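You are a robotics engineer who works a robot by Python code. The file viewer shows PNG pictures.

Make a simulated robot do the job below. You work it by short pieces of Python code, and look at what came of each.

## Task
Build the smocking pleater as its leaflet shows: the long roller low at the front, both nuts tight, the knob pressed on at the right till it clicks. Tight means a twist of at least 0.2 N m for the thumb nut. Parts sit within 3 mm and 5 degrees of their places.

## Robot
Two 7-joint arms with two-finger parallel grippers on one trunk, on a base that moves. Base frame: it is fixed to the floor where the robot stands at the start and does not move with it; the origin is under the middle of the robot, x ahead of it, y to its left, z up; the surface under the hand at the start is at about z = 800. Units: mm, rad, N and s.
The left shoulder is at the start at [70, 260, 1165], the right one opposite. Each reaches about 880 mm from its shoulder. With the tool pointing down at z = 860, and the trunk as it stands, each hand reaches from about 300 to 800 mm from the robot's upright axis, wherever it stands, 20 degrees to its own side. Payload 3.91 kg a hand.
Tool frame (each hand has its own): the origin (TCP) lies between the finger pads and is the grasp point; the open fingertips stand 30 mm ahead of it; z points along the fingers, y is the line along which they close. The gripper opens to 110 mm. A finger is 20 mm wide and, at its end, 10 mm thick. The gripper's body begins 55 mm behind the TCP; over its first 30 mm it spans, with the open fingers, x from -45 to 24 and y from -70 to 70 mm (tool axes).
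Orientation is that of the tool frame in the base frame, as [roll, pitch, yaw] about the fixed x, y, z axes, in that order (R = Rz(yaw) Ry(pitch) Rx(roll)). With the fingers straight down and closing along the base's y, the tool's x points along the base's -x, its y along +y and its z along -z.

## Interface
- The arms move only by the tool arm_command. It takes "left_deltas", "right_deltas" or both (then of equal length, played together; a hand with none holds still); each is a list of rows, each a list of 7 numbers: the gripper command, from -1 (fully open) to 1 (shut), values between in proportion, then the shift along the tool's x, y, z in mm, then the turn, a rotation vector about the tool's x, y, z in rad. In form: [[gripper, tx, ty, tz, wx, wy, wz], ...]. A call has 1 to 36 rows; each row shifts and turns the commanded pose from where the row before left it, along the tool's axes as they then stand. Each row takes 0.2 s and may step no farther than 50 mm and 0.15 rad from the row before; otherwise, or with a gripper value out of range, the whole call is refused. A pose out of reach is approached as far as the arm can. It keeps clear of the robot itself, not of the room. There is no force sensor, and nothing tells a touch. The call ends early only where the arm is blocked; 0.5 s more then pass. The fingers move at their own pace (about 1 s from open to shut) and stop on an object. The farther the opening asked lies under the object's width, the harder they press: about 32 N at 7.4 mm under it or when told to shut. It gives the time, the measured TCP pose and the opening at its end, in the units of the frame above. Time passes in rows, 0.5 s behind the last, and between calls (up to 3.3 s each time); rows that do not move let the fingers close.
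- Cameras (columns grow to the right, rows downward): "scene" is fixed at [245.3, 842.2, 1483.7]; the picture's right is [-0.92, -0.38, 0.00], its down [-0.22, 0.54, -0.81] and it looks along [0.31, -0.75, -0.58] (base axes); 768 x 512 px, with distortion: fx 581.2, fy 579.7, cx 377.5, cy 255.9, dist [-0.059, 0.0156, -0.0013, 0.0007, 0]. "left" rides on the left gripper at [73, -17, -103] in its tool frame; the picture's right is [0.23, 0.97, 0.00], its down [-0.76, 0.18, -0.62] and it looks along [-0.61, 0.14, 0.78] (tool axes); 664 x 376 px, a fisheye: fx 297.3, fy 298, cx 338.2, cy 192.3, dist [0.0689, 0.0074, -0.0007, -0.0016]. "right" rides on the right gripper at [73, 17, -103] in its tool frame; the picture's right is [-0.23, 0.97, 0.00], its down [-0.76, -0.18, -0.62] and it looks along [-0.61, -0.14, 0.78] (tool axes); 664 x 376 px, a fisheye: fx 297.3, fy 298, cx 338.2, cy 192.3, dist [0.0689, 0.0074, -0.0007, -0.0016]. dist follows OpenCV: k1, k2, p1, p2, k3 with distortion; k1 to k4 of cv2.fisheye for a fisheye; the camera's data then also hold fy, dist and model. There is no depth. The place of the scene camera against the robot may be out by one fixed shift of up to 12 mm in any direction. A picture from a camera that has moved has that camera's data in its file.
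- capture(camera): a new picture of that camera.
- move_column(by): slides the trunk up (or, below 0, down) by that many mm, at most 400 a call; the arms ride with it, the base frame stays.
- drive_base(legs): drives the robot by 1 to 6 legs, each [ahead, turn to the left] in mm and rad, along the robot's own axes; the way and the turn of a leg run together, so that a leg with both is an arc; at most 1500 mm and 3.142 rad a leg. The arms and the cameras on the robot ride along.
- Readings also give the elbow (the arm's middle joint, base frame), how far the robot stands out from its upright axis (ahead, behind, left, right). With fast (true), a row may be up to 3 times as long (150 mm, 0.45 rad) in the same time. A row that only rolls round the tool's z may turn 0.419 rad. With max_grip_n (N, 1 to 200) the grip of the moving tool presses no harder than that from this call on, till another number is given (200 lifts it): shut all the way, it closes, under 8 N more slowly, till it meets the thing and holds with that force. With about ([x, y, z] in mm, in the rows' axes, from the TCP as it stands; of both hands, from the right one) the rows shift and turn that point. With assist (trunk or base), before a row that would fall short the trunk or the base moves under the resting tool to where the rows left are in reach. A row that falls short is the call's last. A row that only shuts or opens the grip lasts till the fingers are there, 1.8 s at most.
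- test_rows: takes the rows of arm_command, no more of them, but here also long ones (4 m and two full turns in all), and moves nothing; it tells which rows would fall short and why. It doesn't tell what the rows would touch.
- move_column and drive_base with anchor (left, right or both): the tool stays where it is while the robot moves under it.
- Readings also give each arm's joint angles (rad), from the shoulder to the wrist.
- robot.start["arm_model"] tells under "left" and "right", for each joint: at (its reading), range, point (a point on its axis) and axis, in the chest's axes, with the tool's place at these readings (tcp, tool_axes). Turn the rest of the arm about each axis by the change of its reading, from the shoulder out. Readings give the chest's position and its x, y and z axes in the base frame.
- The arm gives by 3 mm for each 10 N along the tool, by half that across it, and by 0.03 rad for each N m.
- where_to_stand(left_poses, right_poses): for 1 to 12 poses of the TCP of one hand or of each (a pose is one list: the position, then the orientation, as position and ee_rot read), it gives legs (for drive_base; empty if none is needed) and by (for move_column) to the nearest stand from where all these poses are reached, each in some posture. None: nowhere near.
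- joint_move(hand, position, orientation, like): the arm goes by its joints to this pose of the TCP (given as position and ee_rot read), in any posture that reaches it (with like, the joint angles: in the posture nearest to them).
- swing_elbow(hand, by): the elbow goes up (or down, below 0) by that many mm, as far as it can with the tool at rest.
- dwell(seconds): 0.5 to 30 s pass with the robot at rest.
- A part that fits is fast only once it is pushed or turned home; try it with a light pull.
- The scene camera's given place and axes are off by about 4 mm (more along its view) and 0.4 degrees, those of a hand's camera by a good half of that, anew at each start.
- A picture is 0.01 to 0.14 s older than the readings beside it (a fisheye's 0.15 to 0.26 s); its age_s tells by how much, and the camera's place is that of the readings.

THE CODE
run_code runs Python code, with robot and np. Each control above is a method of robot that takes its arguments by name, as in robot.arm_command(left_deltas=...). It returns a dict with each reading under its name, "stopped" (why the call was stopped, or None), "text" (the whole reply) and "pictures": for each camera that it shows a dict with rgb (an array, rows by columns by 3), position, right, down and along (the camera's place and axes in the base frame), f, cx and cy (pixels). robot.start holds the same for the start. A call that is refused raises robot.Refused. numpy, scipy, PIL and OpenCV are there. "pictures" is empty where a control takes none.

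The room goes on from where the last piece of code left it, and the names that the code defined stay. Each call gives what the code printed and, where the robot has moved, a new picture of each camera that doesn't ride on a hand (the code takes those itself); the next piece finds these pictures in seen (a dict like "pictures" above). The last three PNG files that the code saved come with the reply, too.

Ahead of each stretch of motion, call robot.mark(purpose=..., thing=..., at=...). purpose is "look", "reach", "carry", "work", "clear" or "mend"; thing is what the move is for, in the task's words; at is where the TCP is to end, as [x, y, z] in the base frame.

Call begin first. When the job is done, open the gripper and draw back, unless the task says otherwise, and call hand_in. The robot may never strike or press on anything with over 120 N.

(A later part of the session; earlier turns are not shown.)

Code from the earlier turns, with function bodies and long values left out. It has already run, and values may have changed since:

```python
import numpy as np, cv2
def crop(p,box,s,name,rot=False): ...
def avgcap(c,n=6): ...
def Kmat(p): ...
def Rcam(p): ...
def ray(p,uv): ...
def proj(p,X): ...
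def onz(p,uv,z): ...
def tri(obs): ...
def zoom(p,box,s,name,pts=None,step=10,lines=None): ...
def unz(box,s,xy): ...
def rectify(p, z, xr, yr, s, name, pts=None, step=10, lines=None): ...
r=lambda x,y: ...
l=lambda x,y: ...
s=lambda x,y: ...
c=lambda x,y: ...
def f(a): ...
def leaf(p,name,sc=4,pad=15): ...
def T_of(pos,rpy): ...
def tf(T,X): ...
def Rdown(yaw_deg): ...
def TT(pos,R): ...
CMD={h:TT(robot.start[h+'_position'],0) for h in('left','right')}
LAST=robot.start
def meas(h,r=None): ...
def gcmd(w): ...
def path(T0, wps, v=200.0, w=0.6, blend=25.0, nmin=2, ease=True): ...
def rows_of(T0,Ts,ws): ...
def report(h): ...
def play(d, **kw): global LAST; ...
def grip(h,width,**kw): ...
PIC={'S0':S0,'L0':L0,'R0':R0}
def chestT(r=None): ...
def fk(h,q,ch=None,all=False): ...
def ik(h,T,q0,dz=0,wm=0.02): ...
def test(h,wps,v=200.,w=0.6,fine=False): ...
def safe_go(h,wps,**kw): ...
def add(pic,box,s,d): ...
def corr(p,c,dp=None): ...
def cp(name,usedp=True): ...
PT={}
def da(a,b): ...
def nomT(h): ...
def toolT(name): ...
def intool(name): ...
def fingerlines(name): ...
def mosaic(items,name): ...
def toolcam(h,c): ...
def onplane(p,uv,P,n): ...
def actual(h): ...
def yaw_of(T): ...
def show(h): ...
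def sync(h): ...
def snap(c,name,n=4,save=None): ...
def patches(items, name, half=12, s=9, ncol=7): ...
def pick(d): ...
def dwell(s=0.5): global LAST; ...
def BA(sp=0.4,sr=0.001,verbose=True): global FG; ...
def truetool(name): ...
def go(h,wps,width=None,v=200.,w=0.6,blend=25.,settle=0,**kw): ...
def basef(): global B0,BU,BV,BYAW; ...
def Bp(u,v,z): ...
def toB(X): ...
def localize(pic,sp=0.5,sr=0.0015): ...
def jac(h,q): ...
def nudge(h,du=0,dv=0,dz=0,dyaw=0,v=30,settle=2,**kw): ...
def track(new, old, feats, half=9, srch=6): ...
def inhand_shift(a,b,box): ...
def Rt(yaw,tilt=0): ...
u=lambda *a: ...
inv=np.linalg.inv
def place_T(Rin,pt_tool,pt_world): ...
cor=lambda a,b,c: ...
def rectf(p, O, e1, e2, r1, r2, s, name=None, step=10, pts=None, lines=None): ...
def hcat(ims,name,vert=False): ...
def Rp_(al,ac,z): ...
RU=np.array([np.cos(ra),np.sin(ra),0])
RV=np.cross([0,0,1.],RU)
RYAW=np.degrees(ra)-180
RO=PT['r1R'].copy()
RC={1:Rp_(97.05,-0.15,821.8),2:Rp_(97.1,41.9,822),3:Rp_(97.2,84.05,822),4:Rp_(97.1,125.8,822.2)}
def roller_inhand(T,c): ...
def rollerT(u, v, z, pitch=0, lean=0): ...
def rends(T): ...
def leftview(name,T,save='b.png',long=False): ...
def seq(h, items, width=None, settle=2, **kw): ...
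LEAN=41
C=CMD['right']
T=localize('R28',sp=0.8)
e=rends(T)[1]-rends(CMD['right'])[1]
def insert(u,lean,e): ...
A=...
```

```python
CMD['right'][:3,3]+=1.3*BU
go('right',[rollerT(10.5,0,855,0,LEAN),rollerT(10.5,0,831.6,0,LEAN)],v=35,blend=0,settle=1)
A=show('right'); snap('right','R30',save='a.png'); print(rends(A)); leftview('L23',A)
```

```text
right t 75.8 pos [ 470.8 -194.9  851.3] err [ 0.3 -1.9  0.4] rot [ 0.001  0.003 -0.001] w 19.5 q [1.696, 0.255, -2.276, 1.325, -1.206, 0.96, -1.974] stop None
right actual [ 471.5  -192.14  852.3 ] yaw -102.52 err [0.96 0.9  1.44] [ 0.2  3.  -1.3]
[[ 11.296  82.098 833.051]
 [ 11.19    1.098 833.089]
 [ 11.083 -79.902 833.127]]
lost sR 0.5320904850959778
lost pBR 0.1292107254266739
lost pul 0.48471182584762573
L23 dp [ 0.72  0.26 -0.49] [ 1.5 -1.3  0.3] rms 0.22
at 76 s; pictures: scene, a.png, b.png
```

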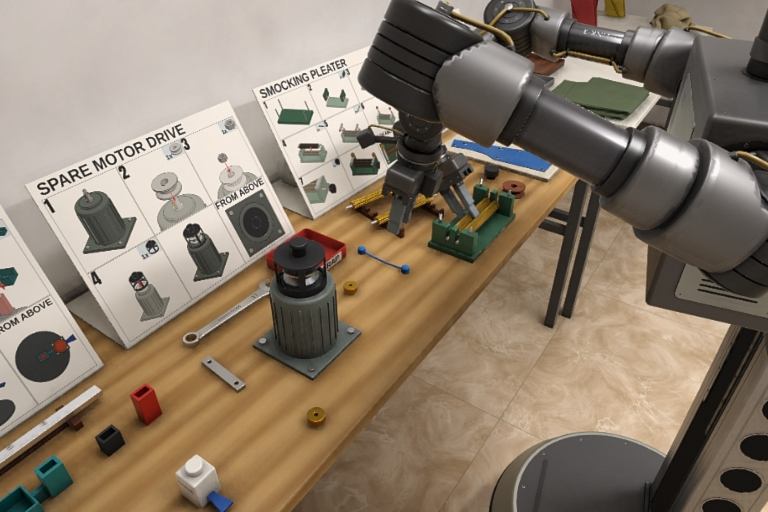

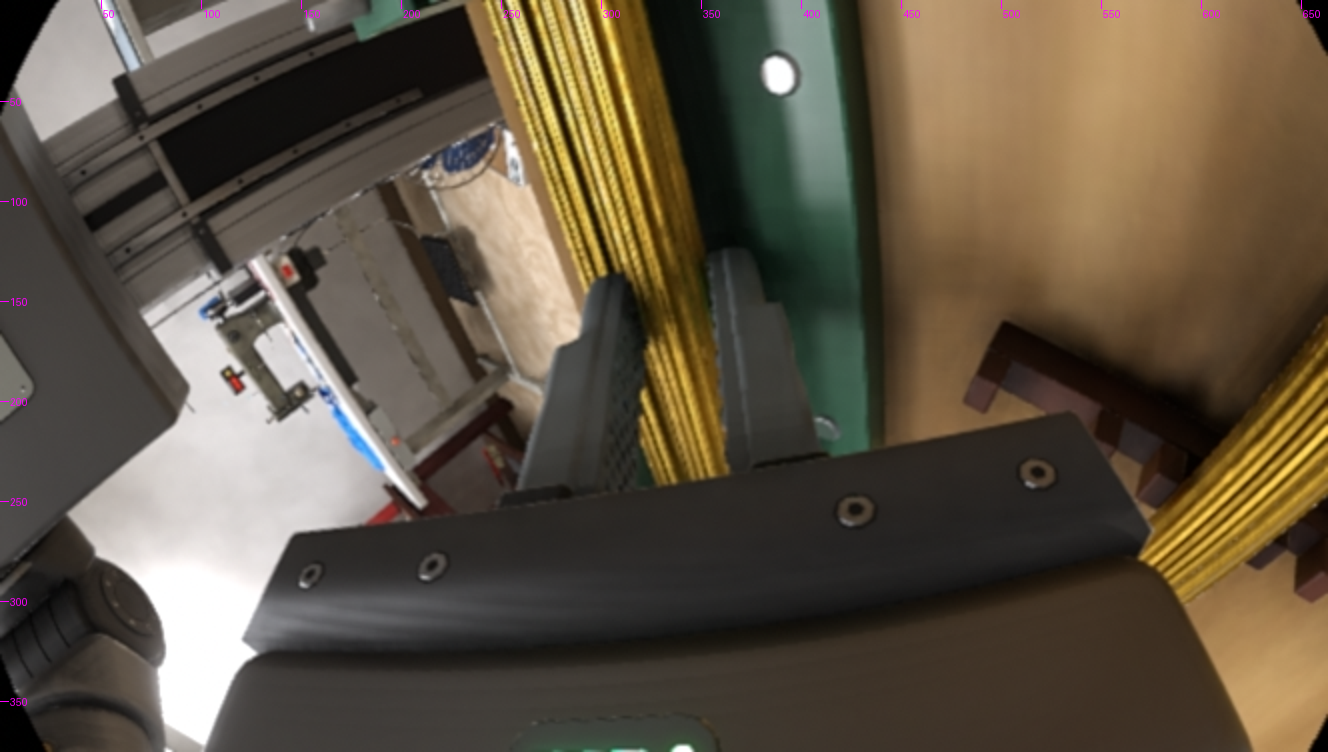

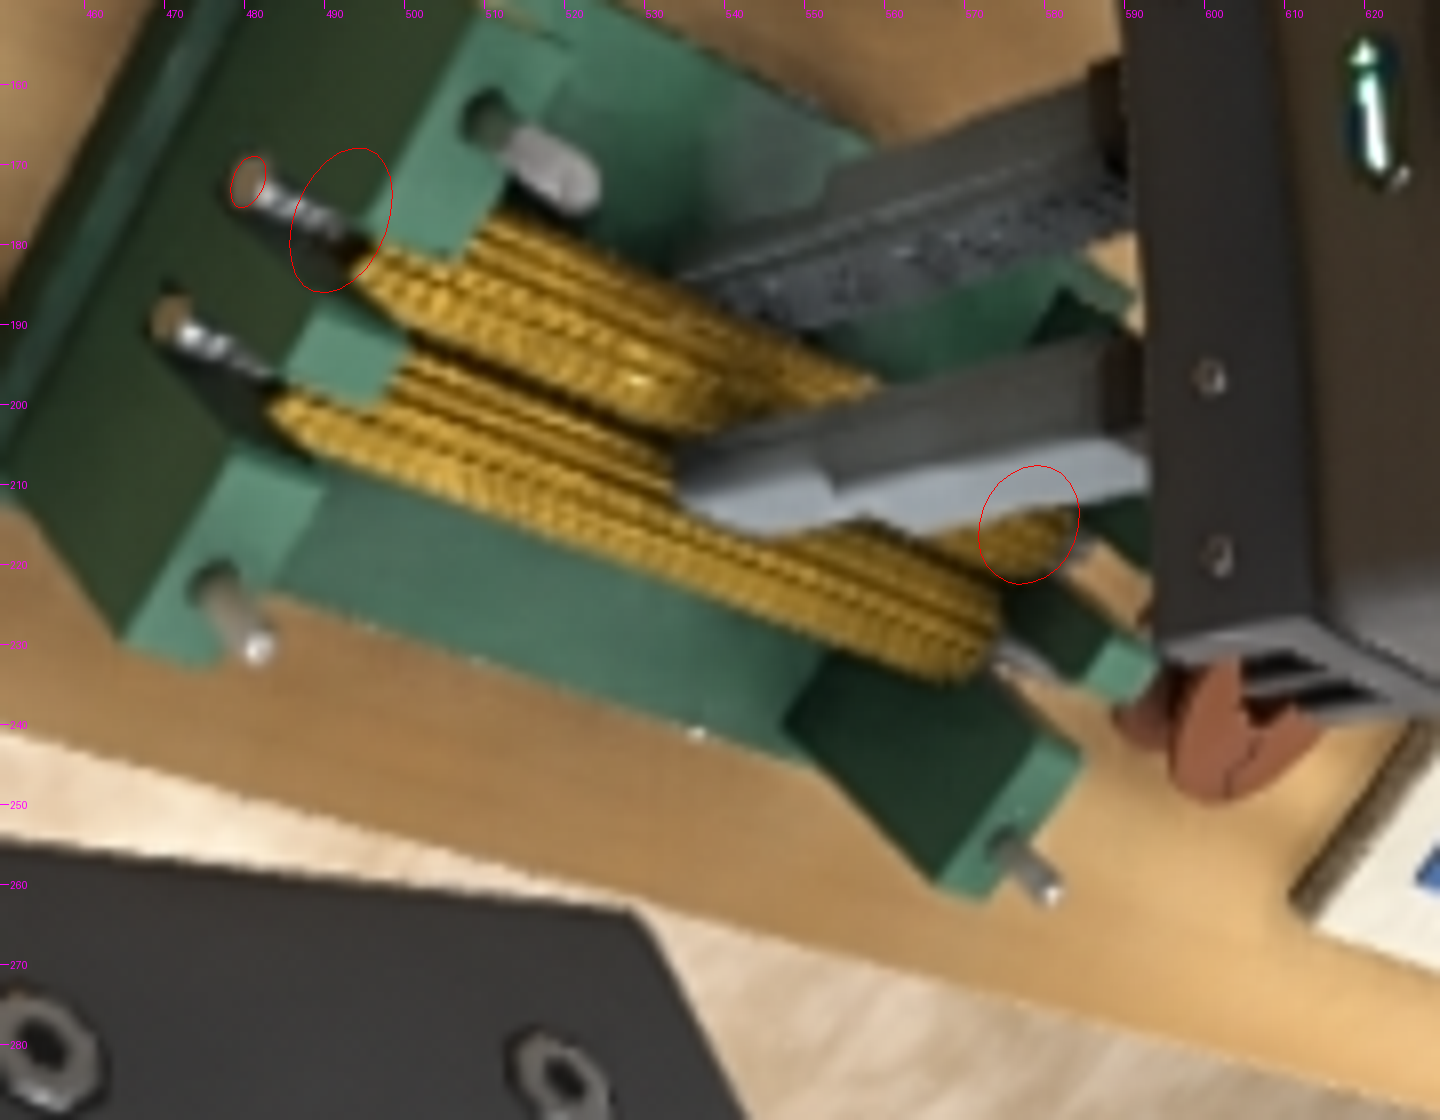

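```python
C=CMD['right']
robot.mark(purpose='clear',thing='lower back roller',at=list(C[:3,3]-40*C[:3,2]))
grip('right',26.5)
g=RC[2]+[0,0,24.5]
robot.mark(purpose='reach',thing='upper front roller',at=list(g))
wps=[TT(C[:3,3]-50*C[:3,2]+[0,0,8],C[:3,:3]),TT(g+[0,0,55],RYAW),TT(g,RYAW)]
if 'every row' in test('right',wps)['text']:
    Ts=path(C,wps,v=130,w=0.6,blend=20); Ts+=[Ts[-1]]*2
    play({'right':(Ts,[26.5]*3+[30]*(len(Ts)-3))})
    show('right'); snap('right','R31',save='a.png'); snap('left','L24'); zoom(PIC['L24'],(430,100,640,290),6,'b.png')
    patches([('R31',k) for k in('sL','bBL','bFL','pFL','pBL')],'c.png',half=14,s=8,ncol=5)
```

```text
right t 76.3 pos [ 470.3 -195.1  851.4] err [-0.2 -2.1  0.5] rot [0.001 0.003 0.   ] w 26.1 q [1.696, 0.257, -2.276, 1.326, -1.206, 0.958, -1.974] stop None
TEST every row is in reach
right t 79.4 pos [ 601.1 -189.3  846.4] err [ 0.8 -0.2 -0.1] rot [-0.001  0.002  0.003] w 30.5 q [1.745, 0.269, -2.169, 1.367, -1.061, 0.274, -1.559] stop None
right actual [ 600.72 -188.44  844.83] yaw -116.67 err [ 0.43  0.61 -1.67] [-0.4  2.2  2.8]
at 79 s; pictures: scene, a.png, b.png, c.png
```

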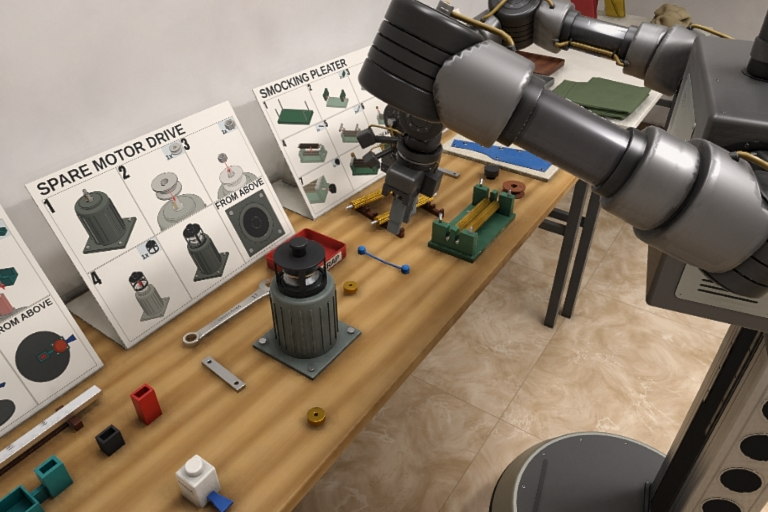

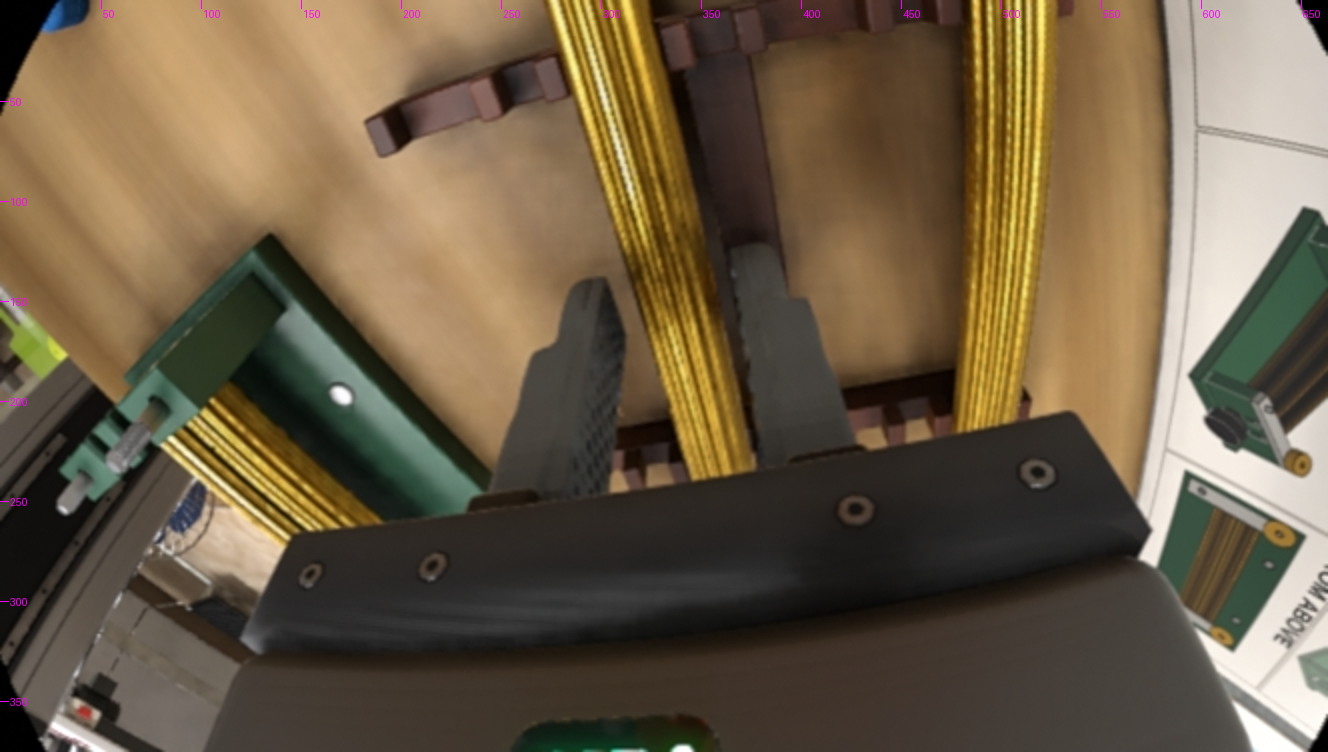

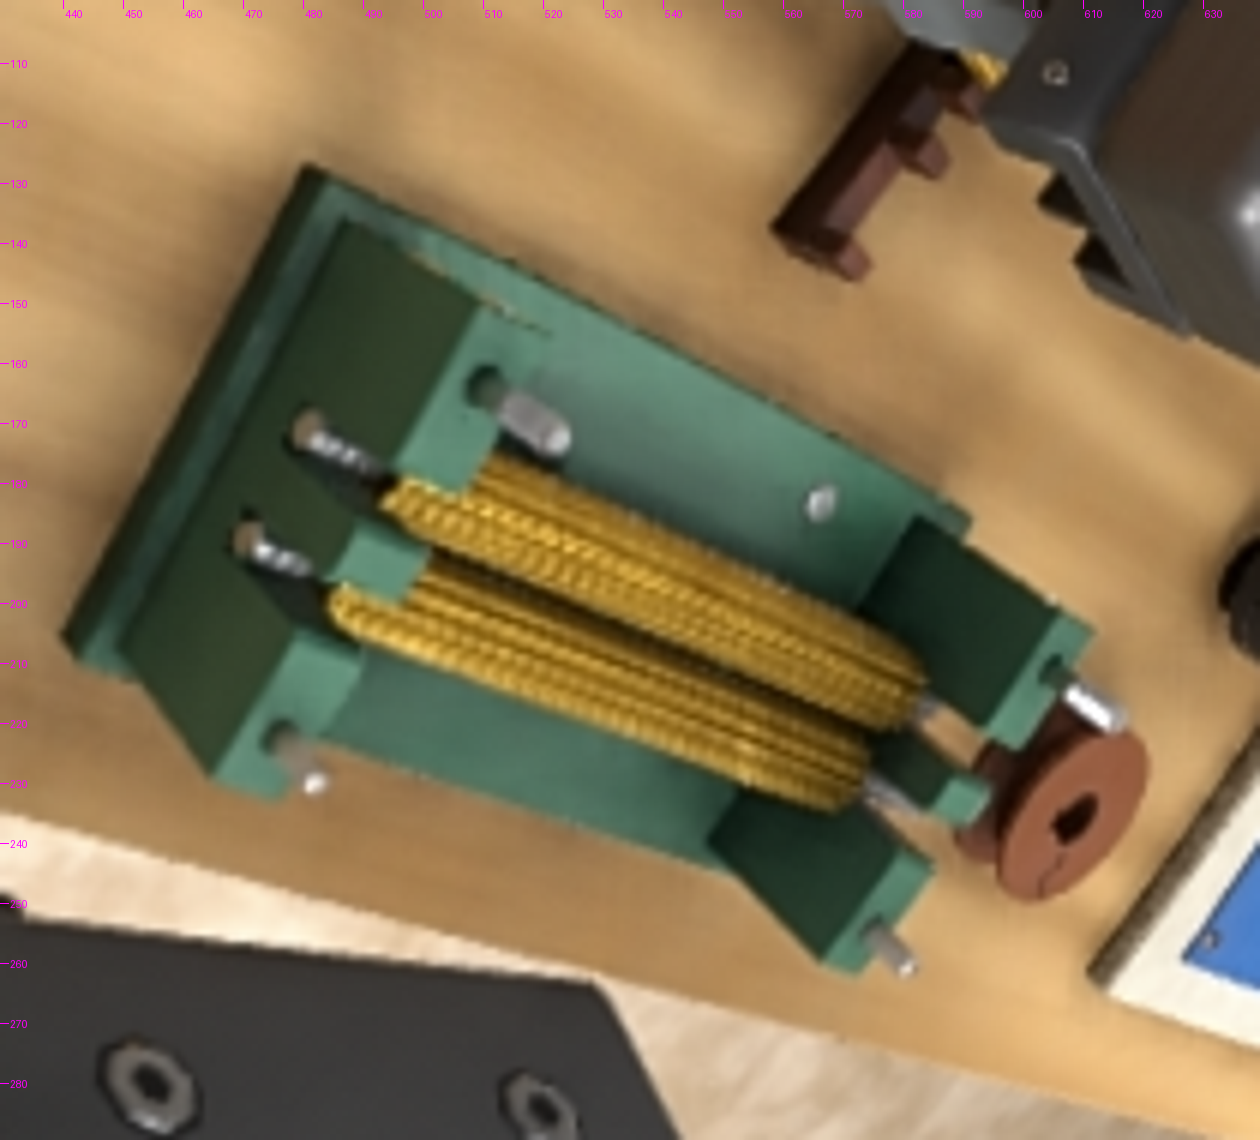

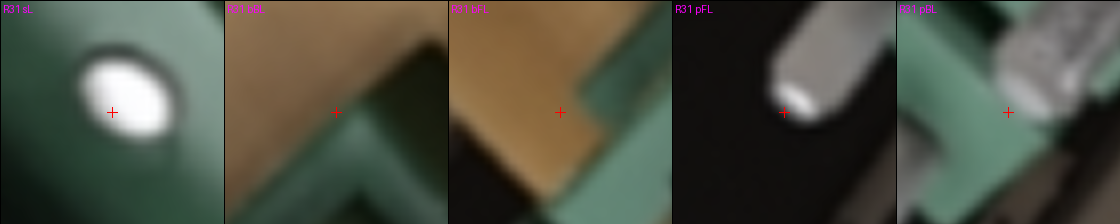

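```python
pick({('R31','sL'):(127,98),('R31','bBL'):(357,104),('R31','bFL'):(577,96),('R31','pFL'):(795,101),('R31','pBL'):(1023,96)})
T=localize('R31',sp=0.8); print(tf(inv(T),RC[2]))
grip('right',0); show('right'); snap('right','R32')
track('R32','R31',['sL','bBL','bFL','pFL','pBL'],half=8); T=localize('R32',sp=0.8)
rc,rax=roller_inhand(T,RC[2])
hcat([rectf(cp('R22'),RO,RU,-RV,(140,180),(-25,90),8,step=5),rectf(cp('R32'),RO,RU,-RV,(140,180),(-25,90),8,step=5)],'c.png')
robot.mark(purpose='carry',thing='upper front roller',at=list(rollerT(-10.5,0,850.2)[:3,3]))
C=CMD['right']
if LAST['right_gripper_width']>17:
    safe_go('right',[TT(C[:3,3]+[0,0,75],C[:3,:3]),rollerT(0,-2.5,905,2),rollerT(-10.5,-2.5,874.5,3)],v=170,blend=30,settle=2)
    A=show('right'); snap('right','R33'); print(rends(A)); leftview('L25',A)
    patches([('R33',k) for k in('sL','sR','r4R','kAB')],'a.png',half=14,s=8,ncol=5)
```

```text
R31 dp [-0.86  0.34  0.79] [1.  1.6 0.2] rms 0.37
[-0.64   1.074 23.641]
right t 80.2 pos [ 599.5 -189.3  845.6] err [-0.8 -0.2 -0.9] rot [-0.002  0.004 -0.003] w 19.6 q [1.747, 0.269, -2.168, 1.367, -1.063, 0.276, -1.553] stop None
right actual [ 599.3  -189.72  846.8 ] yaw -117.05 err [-0.98 -0.67  0.3 ] [-1.3  4.5 -3.9]
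R32 dp [ 0.46  1.15 -0.69] [ 1.3 -0.2 -0. ] rms 0.39
roller in tool [-0.273  0.819 24.021]
TEST every row is in reach
right t 82.8 pos [ 432.5 -188.1  898.1] err [-0.9 -2.1 -0.4] rot [ 0.005  0.001 -0.002] w 19.6 q [1.904, 0.408, -2.072, 2.145, -1.152, 0.084, -1.251] stop None
right actual [ 433.18 -185.6   897.36] yaw -102.44 err [-0.26  0.39 -1.11] [ 5.8  2.  -1.1]
[[-10.84   78.861 869.57 ]
 [-10.918  -2.049 873.384]
 [-10.996 -82.96  877.197]]
lost pFR 0.845424473285675
L25 dp [ 0.97  0.16 -0.66] [ 1.9 -1.1  0.3] rms 0.16
at 83 s; pictures: scene, c.png, b.png, a.png
```

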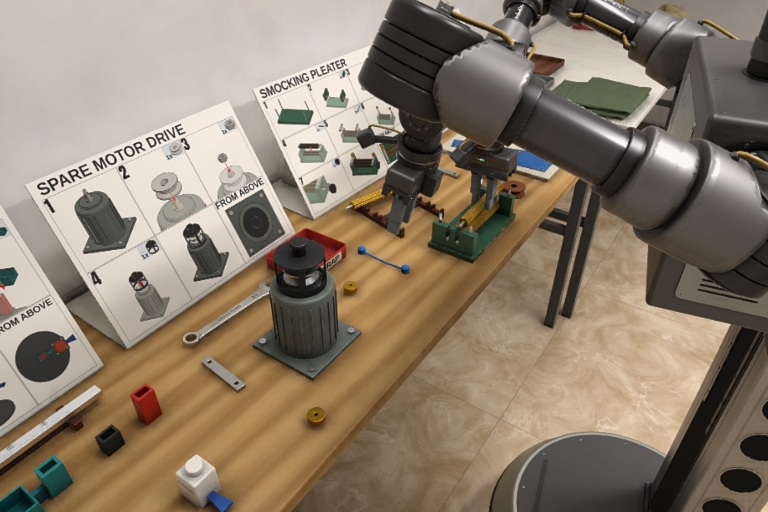

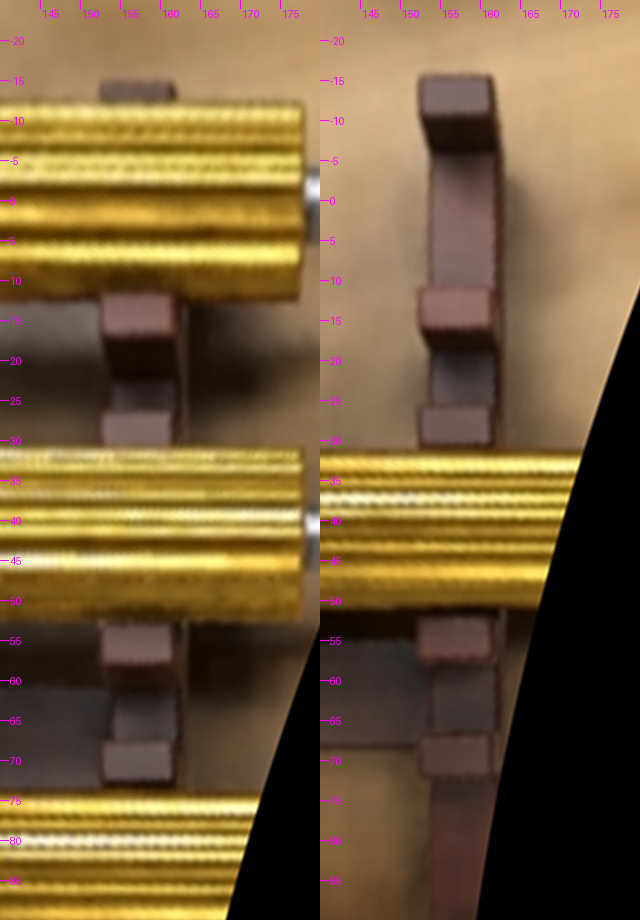

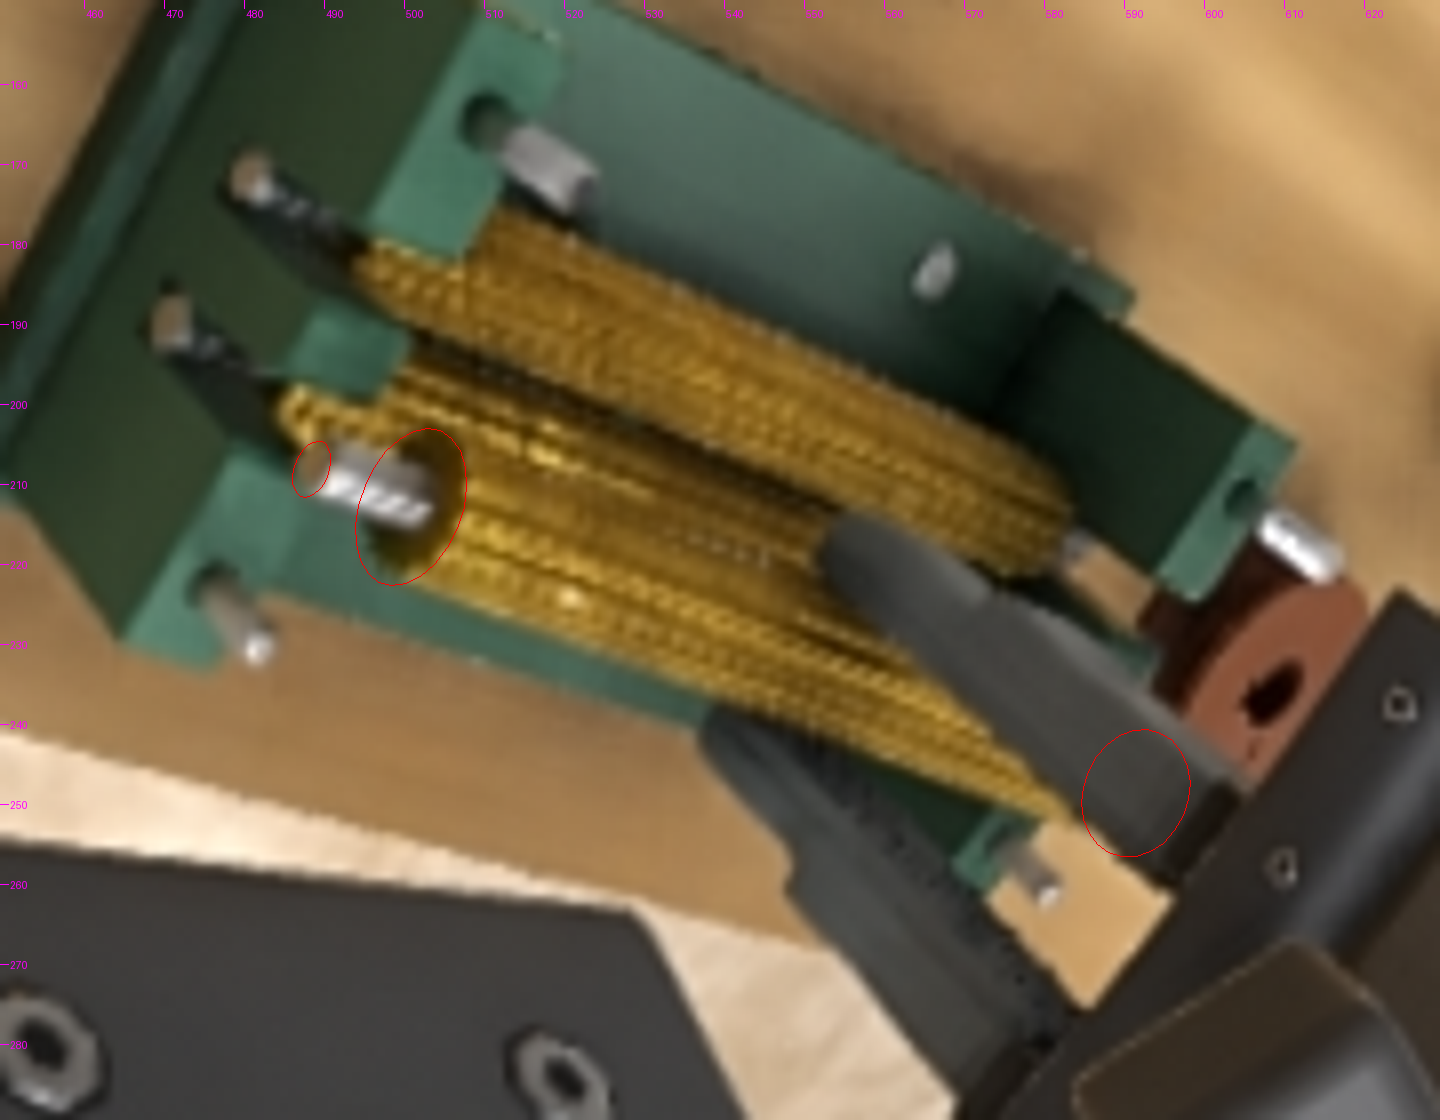

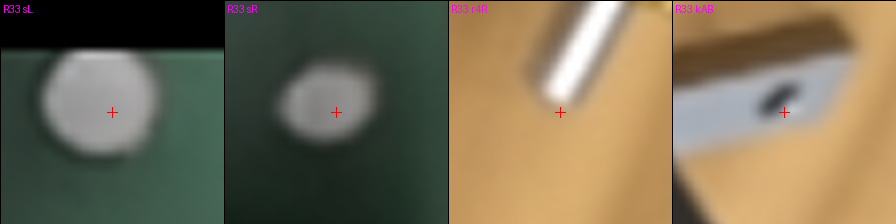

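```python
pick({('R33','sL'):(100,98),('R33','sR'):(329,103),('R33','r4R'):(551,88),('R33','kAB'):(783,104)})
T=localize('R33',sp=0.8); e=rends(T)[1]-rends(CMD['right'])[1]; print(rends(T),e)
if np.abs(e).max()<2.5:
    e[0]-=0.3
    A=insert(-10.5,0,e)
    r3=rends(A)
    if abs(r3[1,2]-858)<2.5 and abs(r3[0,2]-r3[2,2])<1.5:
        go('right',[rollerT(-10.5,0,850,0)],v=25,settle=1); A=show('right'); print(rends(A))
    snap('right','R34',save='a.png'); leftview('L26',A)
```

```text
R33 dp [ 0.17 -0.95  0.67] [-0.6 -1.3 -1. ] rms 0.54
[[-10.294  77.947 870.213]
 [-10.46   -2.962 874.049]
 [-10.625 -83.871 877.885]] [ 0.04  -0.462 -0.451]
right t 85.7 pos [ 433.9 -184.5  883.1] err [0.2 0.3 1.1] rot [ 0.002  0.002 -0.003] w 19.6 q [1.862, 0.435, -2.073, 2.14, -1.117, 0.028, -1.279] stop None
right actual [ 435.62 -184.53  882.08] yaw -102.48 err [1.92 0.24 0.06] [-0.3  0.5 -1.7]
[[ -8.555  81.64  858.031]
 [ -8.693   0.64  858.064]
 [ -8.831 -80.36  858.096]]
right t 86.9 pos [ 435.  -183.4  876.9] err [1.3 1.4 2.9] rot [ 0.001  0.    -0.003] w 19.6 q [1.847, 0.433, -2.077, 2.136, -1.115, 0.012, -1.281] stop None
right actual [ 433.98 -181.89  877.27] yaw -102.62 err [0.27 2.88 3.25] [-0.7 -0.6 -4. ]
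[[-10.507  83.859 853.21 ]
 [-10.835   2.86  853.253]
 [-11.163 -78.14  853.296]]
lost pBR 0.4002721905708313
lost pFR 0.3941349387168884
lost pul 0.5325736403465271
L26 dp [-0.1   0.18  0.13] [1.2 0.1 0.1] rms 0.19
at 87 s; pictures: scene, a.png, b.png
```

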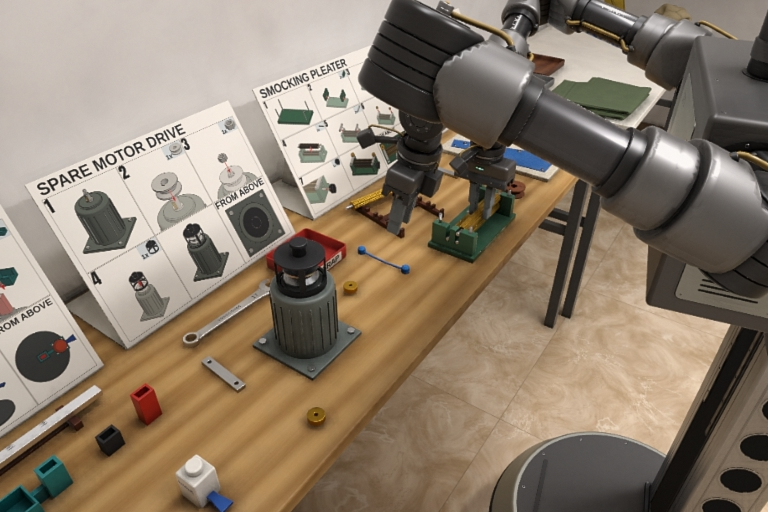

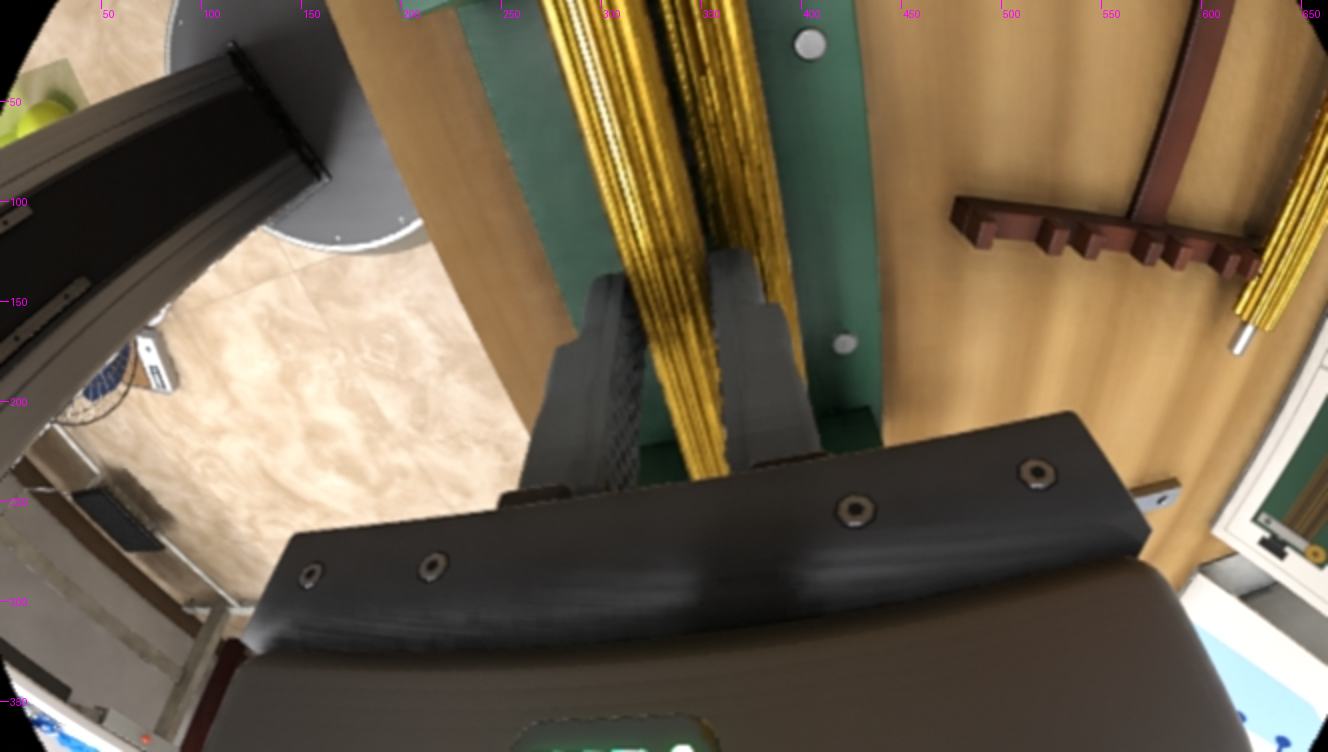

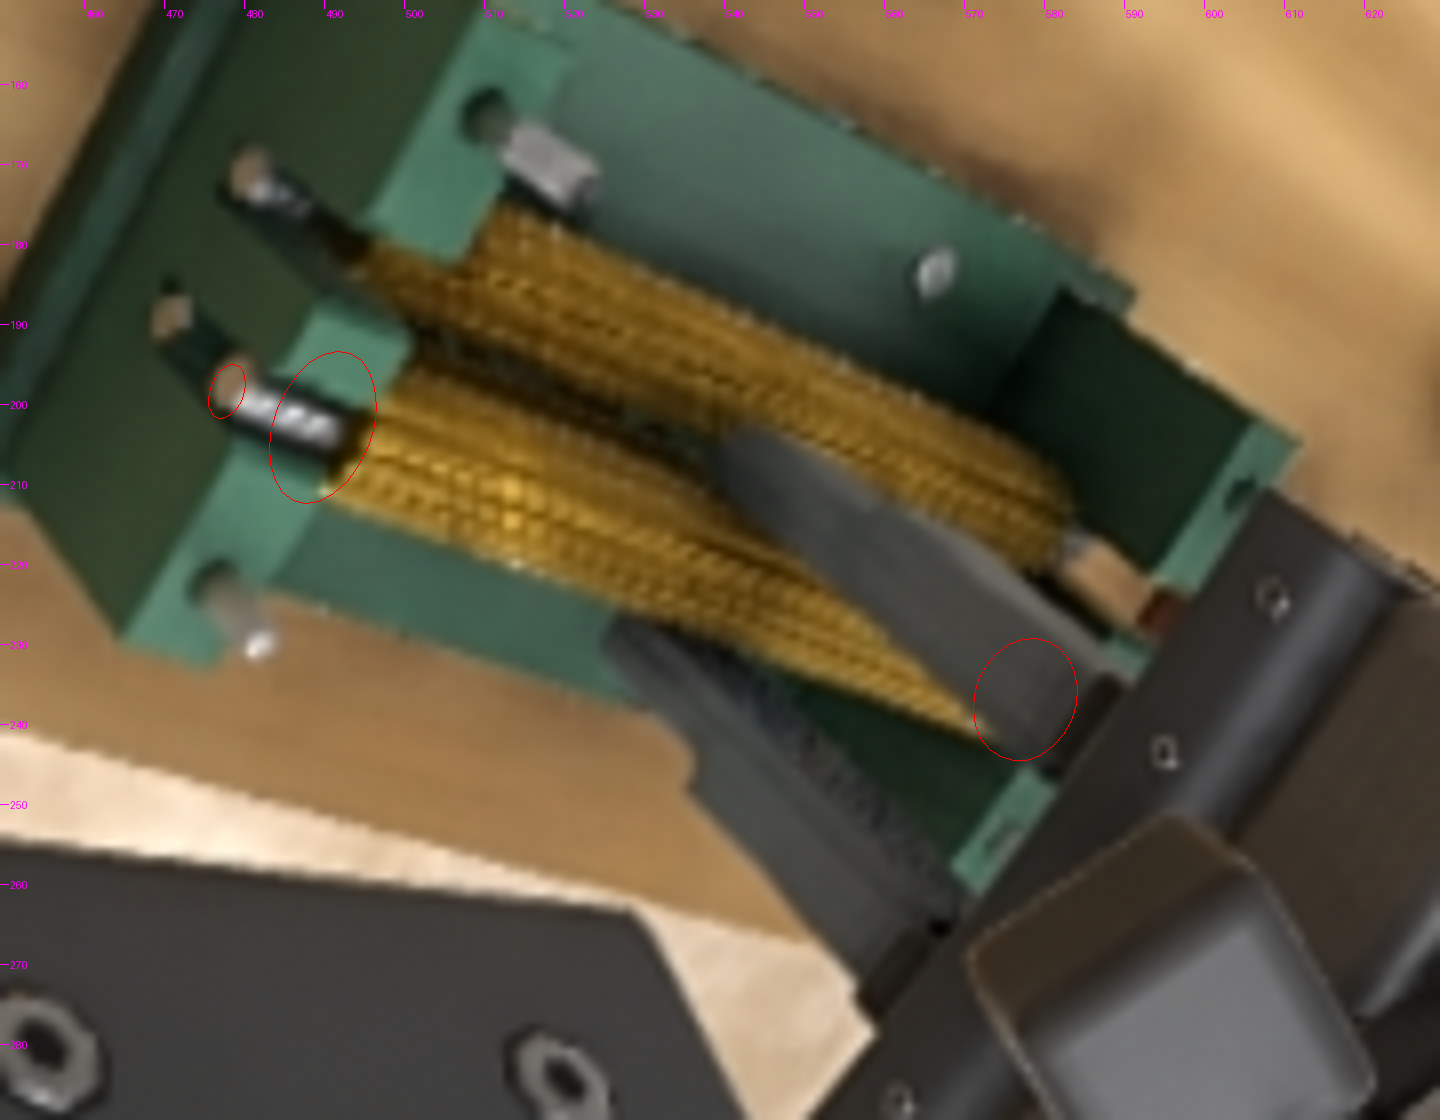

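```python
robot.mark(purpose='clear',thing='upper front roller',at=list(CMD['right'][:3,3]+[0,0,35]))
grip('right',29)
C=CMD['right']; g=RC[4]+[0,0,26.0]
robot.mark(purpose='reach',thing='upper back roller',at=list(g))
safe_go('right',[TT(C[:3,3]+[0,0,40],C[:3,:3]),TT(g+[0,0,55],RYAW),TT(g,RYAW)],v=170,blend=25,settle=2)
show('right'); snap('right','R35',save='a.png'); snap('left','L27'); zoom(PIC['L27'],(430,100,640,290),6,'b.png')
hcat([rectf(cp('R22'),RO,RU,-RV,(140,180),(-25,150),5,step=5),rectf(cp('R35'),RO,RU,-RV,(140,180),(-25,150),5,step=5)],'c.png')
```

```text
right t 87.6 pos [ 434.  -183.7  873.9] err [ 0.3  1.1 -0.1] rot [ 0.001  0.    -0.003] w 29.5 q [1.843, 0.431, -2.079, 2.135, -1.114, 0.01, -1.283] stop None
TEST every row is in reach
right t 90.8 pos [ 675.4 -228.7  850.2] err [ 0.2 -1.8  2. ] rot [0.001 0.005 0.003] w 29.5 q [1.674, 0.148, -2.258, 0.848, -1.1, 0.51, -1.888] stop None
right actual [ 675.88 -227.49  849.34] yaw -116.78 err [ 0.73 -0.57  1.14] [1.2 4.4 0.9]
at 91 s; pictures: scene, a.png, b.png, c.png
```

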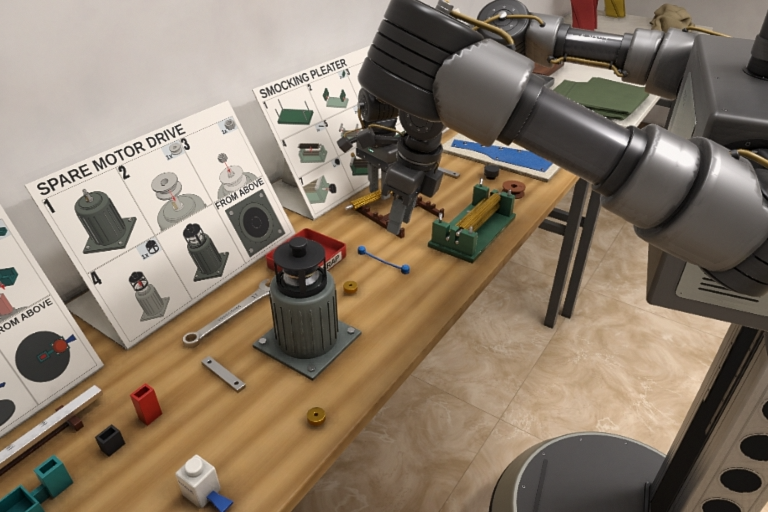

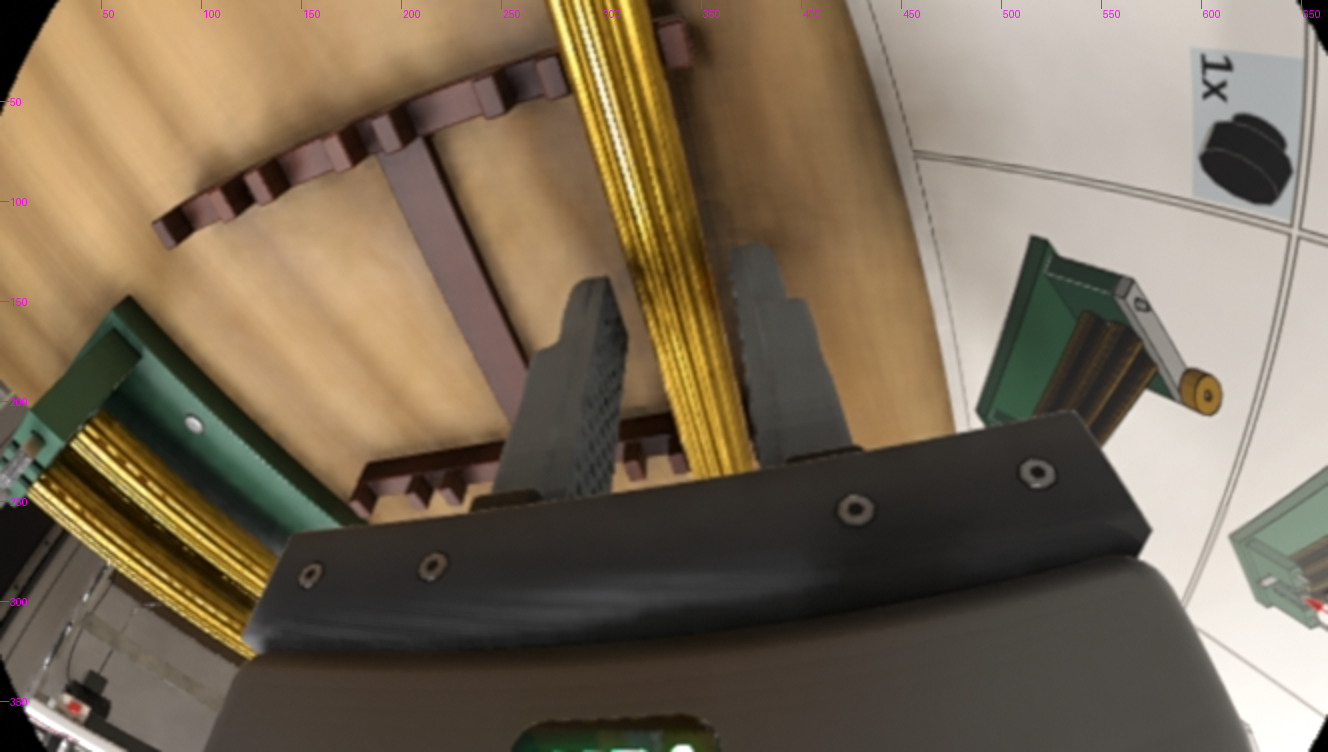

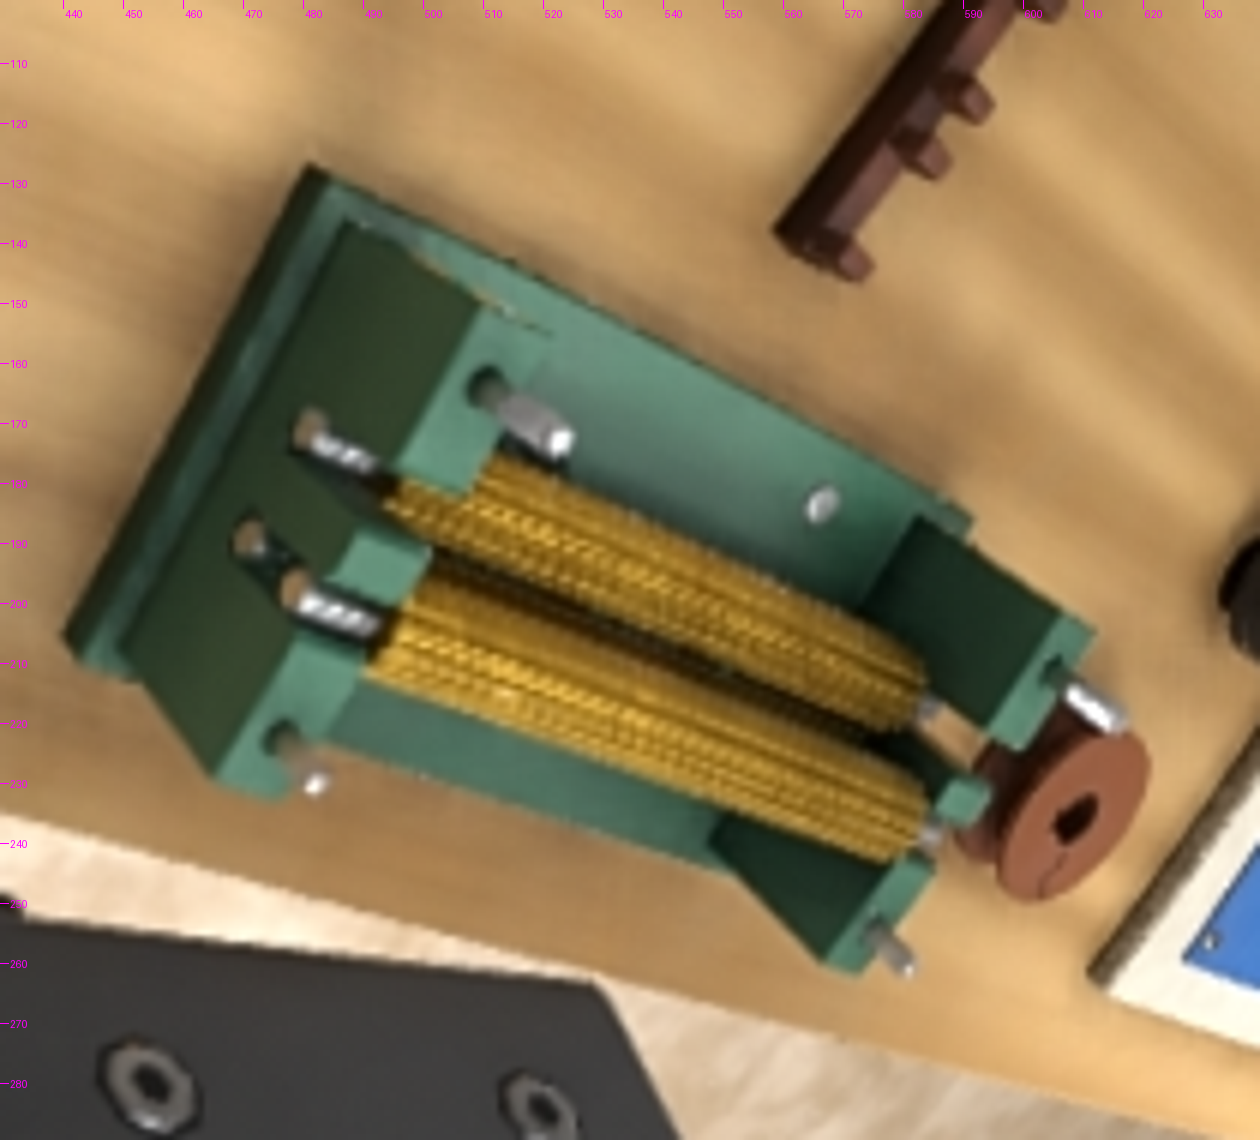

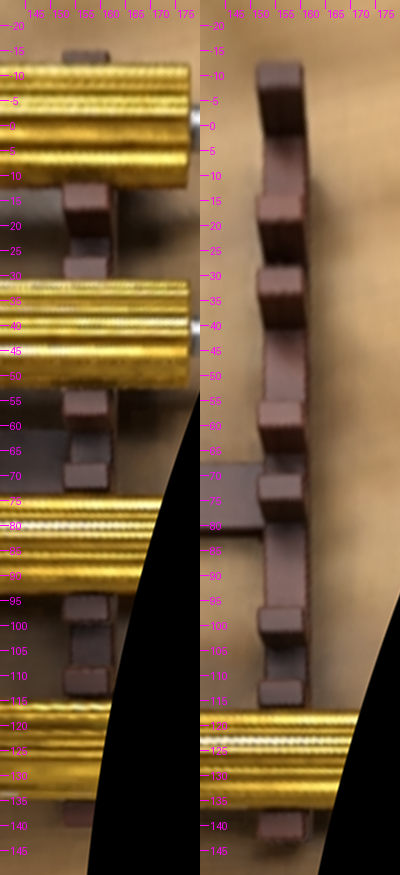

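```python
for box in((228,28,258,62),(262,24,285,54),(328,8,350,38)): inhand_shift('R31','R35',box)
patches([('R35',k) for k in('sL','bBL','pBL')],'c.png',half=14,s=8,ncol=5)
mosaic([(PIC['R31'],(170,0,370,90),4),(PIC['R35'],(170,0,370,90),4)],'a.png')
```

```text
in-hand shift px [ 1.25 -0.75] 0.97
in-hand shift px [ 0.25 -0.25] 0.98
Traceback (most recent call last):
  File "code58", line 2, in <module>
    for box in((228,28,258,62),(262,24,285,54),(328,8,350,38)): inhand_shift('R31','R35',box)
                                                                ~~~~~~~~~~~~^^^^^^^^^^^^^^^^^
  File "code26", line 5, in inhand_shift
    A=cv2.resize(g(a)[y0:y1,x0:x1],None,fx=4,fy=4,interpolation=cv2.INTER_CUBIC); B=cv2.resize(g(b)[y0-10:y1+10,x0-10:x1+10],None,fx=4,fy=4,interpolation=cv2.INTER_CUBIC)
                                                                                    ~~~~~~~~~~^^^^^^^^^^^^^^^^^^^^^^^^^^^^^^^^^^^^^^^^^^^^^^^^^^^^^^^^^^^^^^^^^^^^^^^^^^^^
cv2.error: OpenCV(4.12.0) /io/opencv/modules/imgproc/src/resize.cpp:4208: error: (-215:Assertion failed) !ssize.empty() in function 'resize'
at 91 s; pictures: none, as the robot has not moved
```

```python
patches([('R35',k) for k in('sL','bBL','pBL')],'c.png',half=14,s=8,ncol=5)
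zoom(PIC['R32'],(170,0,390,90),6,'a.png'); zoom(PIC['R35'],(170,0,390,90),6,'b.png')
```

```text
at 91 s; pictures: c.png, a.png, b.png
```

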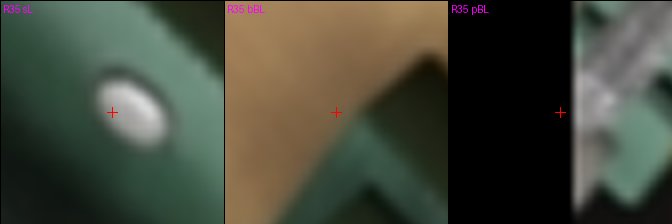

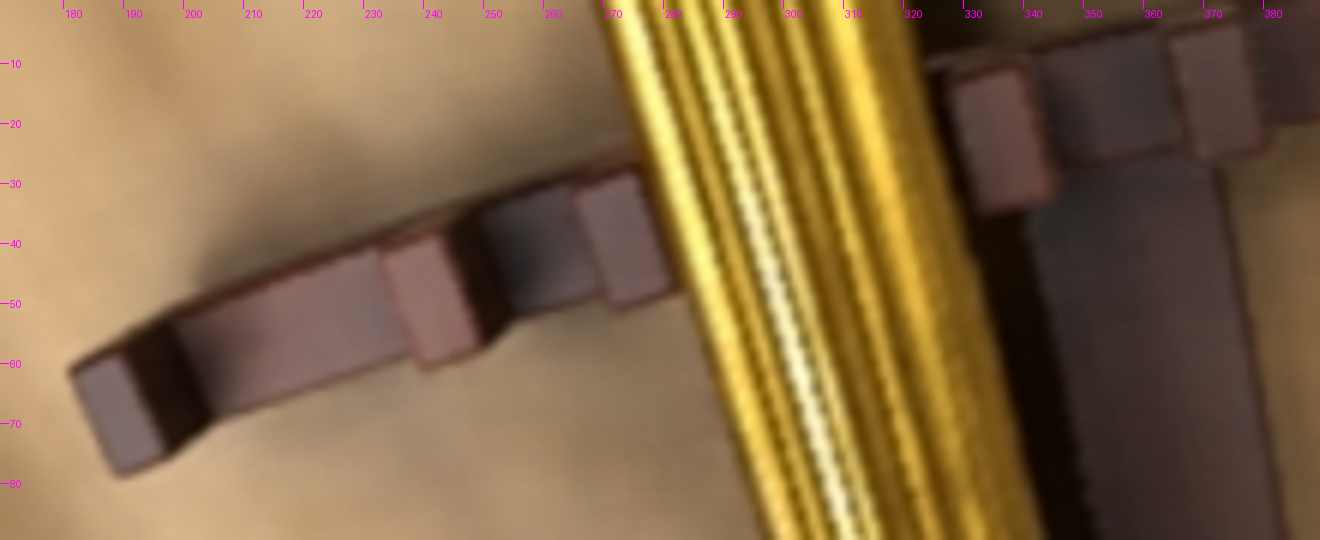

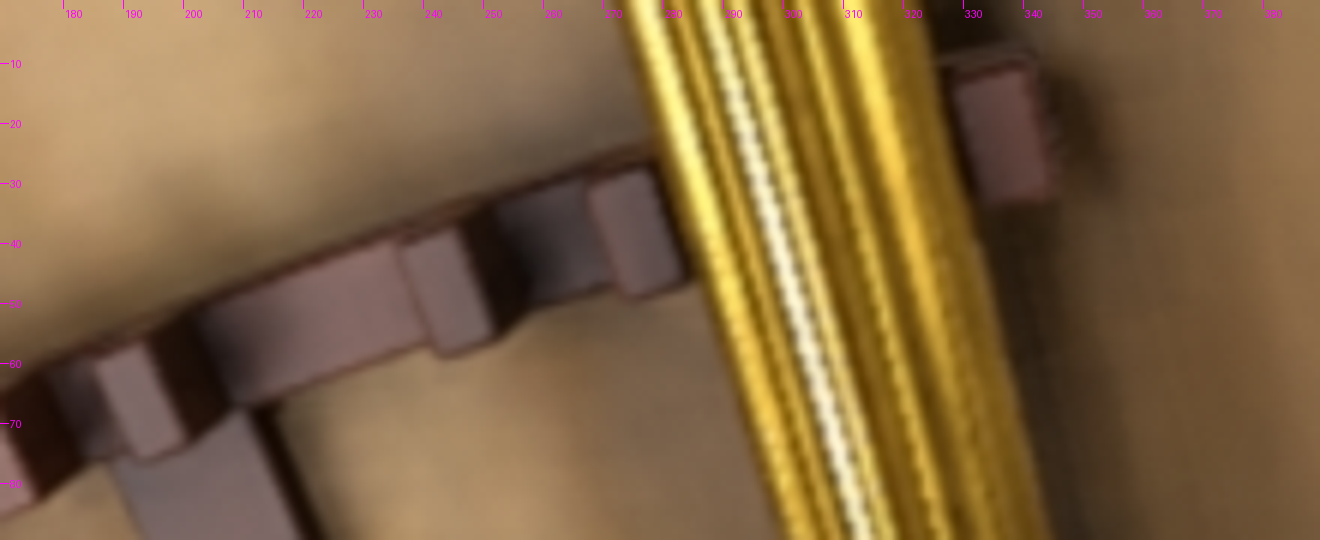

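```python
pp=onz(cp('R32'),[unz((170,0),6,x) for x in((119,417),(432,300),(628,240),(1000,138))],822)
for i,x in enumerate(pp): PT[f'q{i}']=x-(125.8-41.9)*RV
add('R35',(170,0),6,dict(q0=(141,401),q1=(449,293),q2=(640,232),q3=(1003,136)))
pick({('R35','sL'):(132,112),('R35','bBL'):(357,115)})
T=localize('R35',sp=0.9); d=tf(inv(T),RC[4]); print(d)
nudge('right',0,0,-(d[2]-25.4),v=15,settle=0)
grip('right',0); show('right'); snap('right','R36')
track('R36','R35',['sL','bBL','q0','q1','q2','q3'],half=9); T=localize('R36',sp=0.9)
rc,rax=roller_inhand(T,RC[4])
```

```text
R35 dp [-0.75  1.19  0.55] [ 0.5  0.9 -1.5] rms 0.2
[-0.553  0.661 27.703]
right t 91.5 pos [ 675.4 -227.8  847.7] err [ 0.2 -0.9  1.8] rot [0.001 0.005 0.003] w 29.5 q [1.669, 0.147, -2.26, 0.843, -1.096, 0.51, -1.888] stop None
right t 92.0 pos [ 675.5 -227.7  847.5] err [ 0.3 -0.8  1.6] rot [0.002 0.005 0.003] w 19.5 q [1.667, 0.145, -2.262, 0.84, -1.096, 0.513, -1.89] stop None
right actual [ 676.42 -227.32  845.94] yaw -116.77 err [ 1.27 -0.4   0.04] [1.  4.1 1. ]
R36 dp [-1.05  0.88  1.13] [ 0.5  1.3 -0.8] rms 0.31
roller in tool [-0.506  0.361 24.896]
at 92 s; pictures: scene
```

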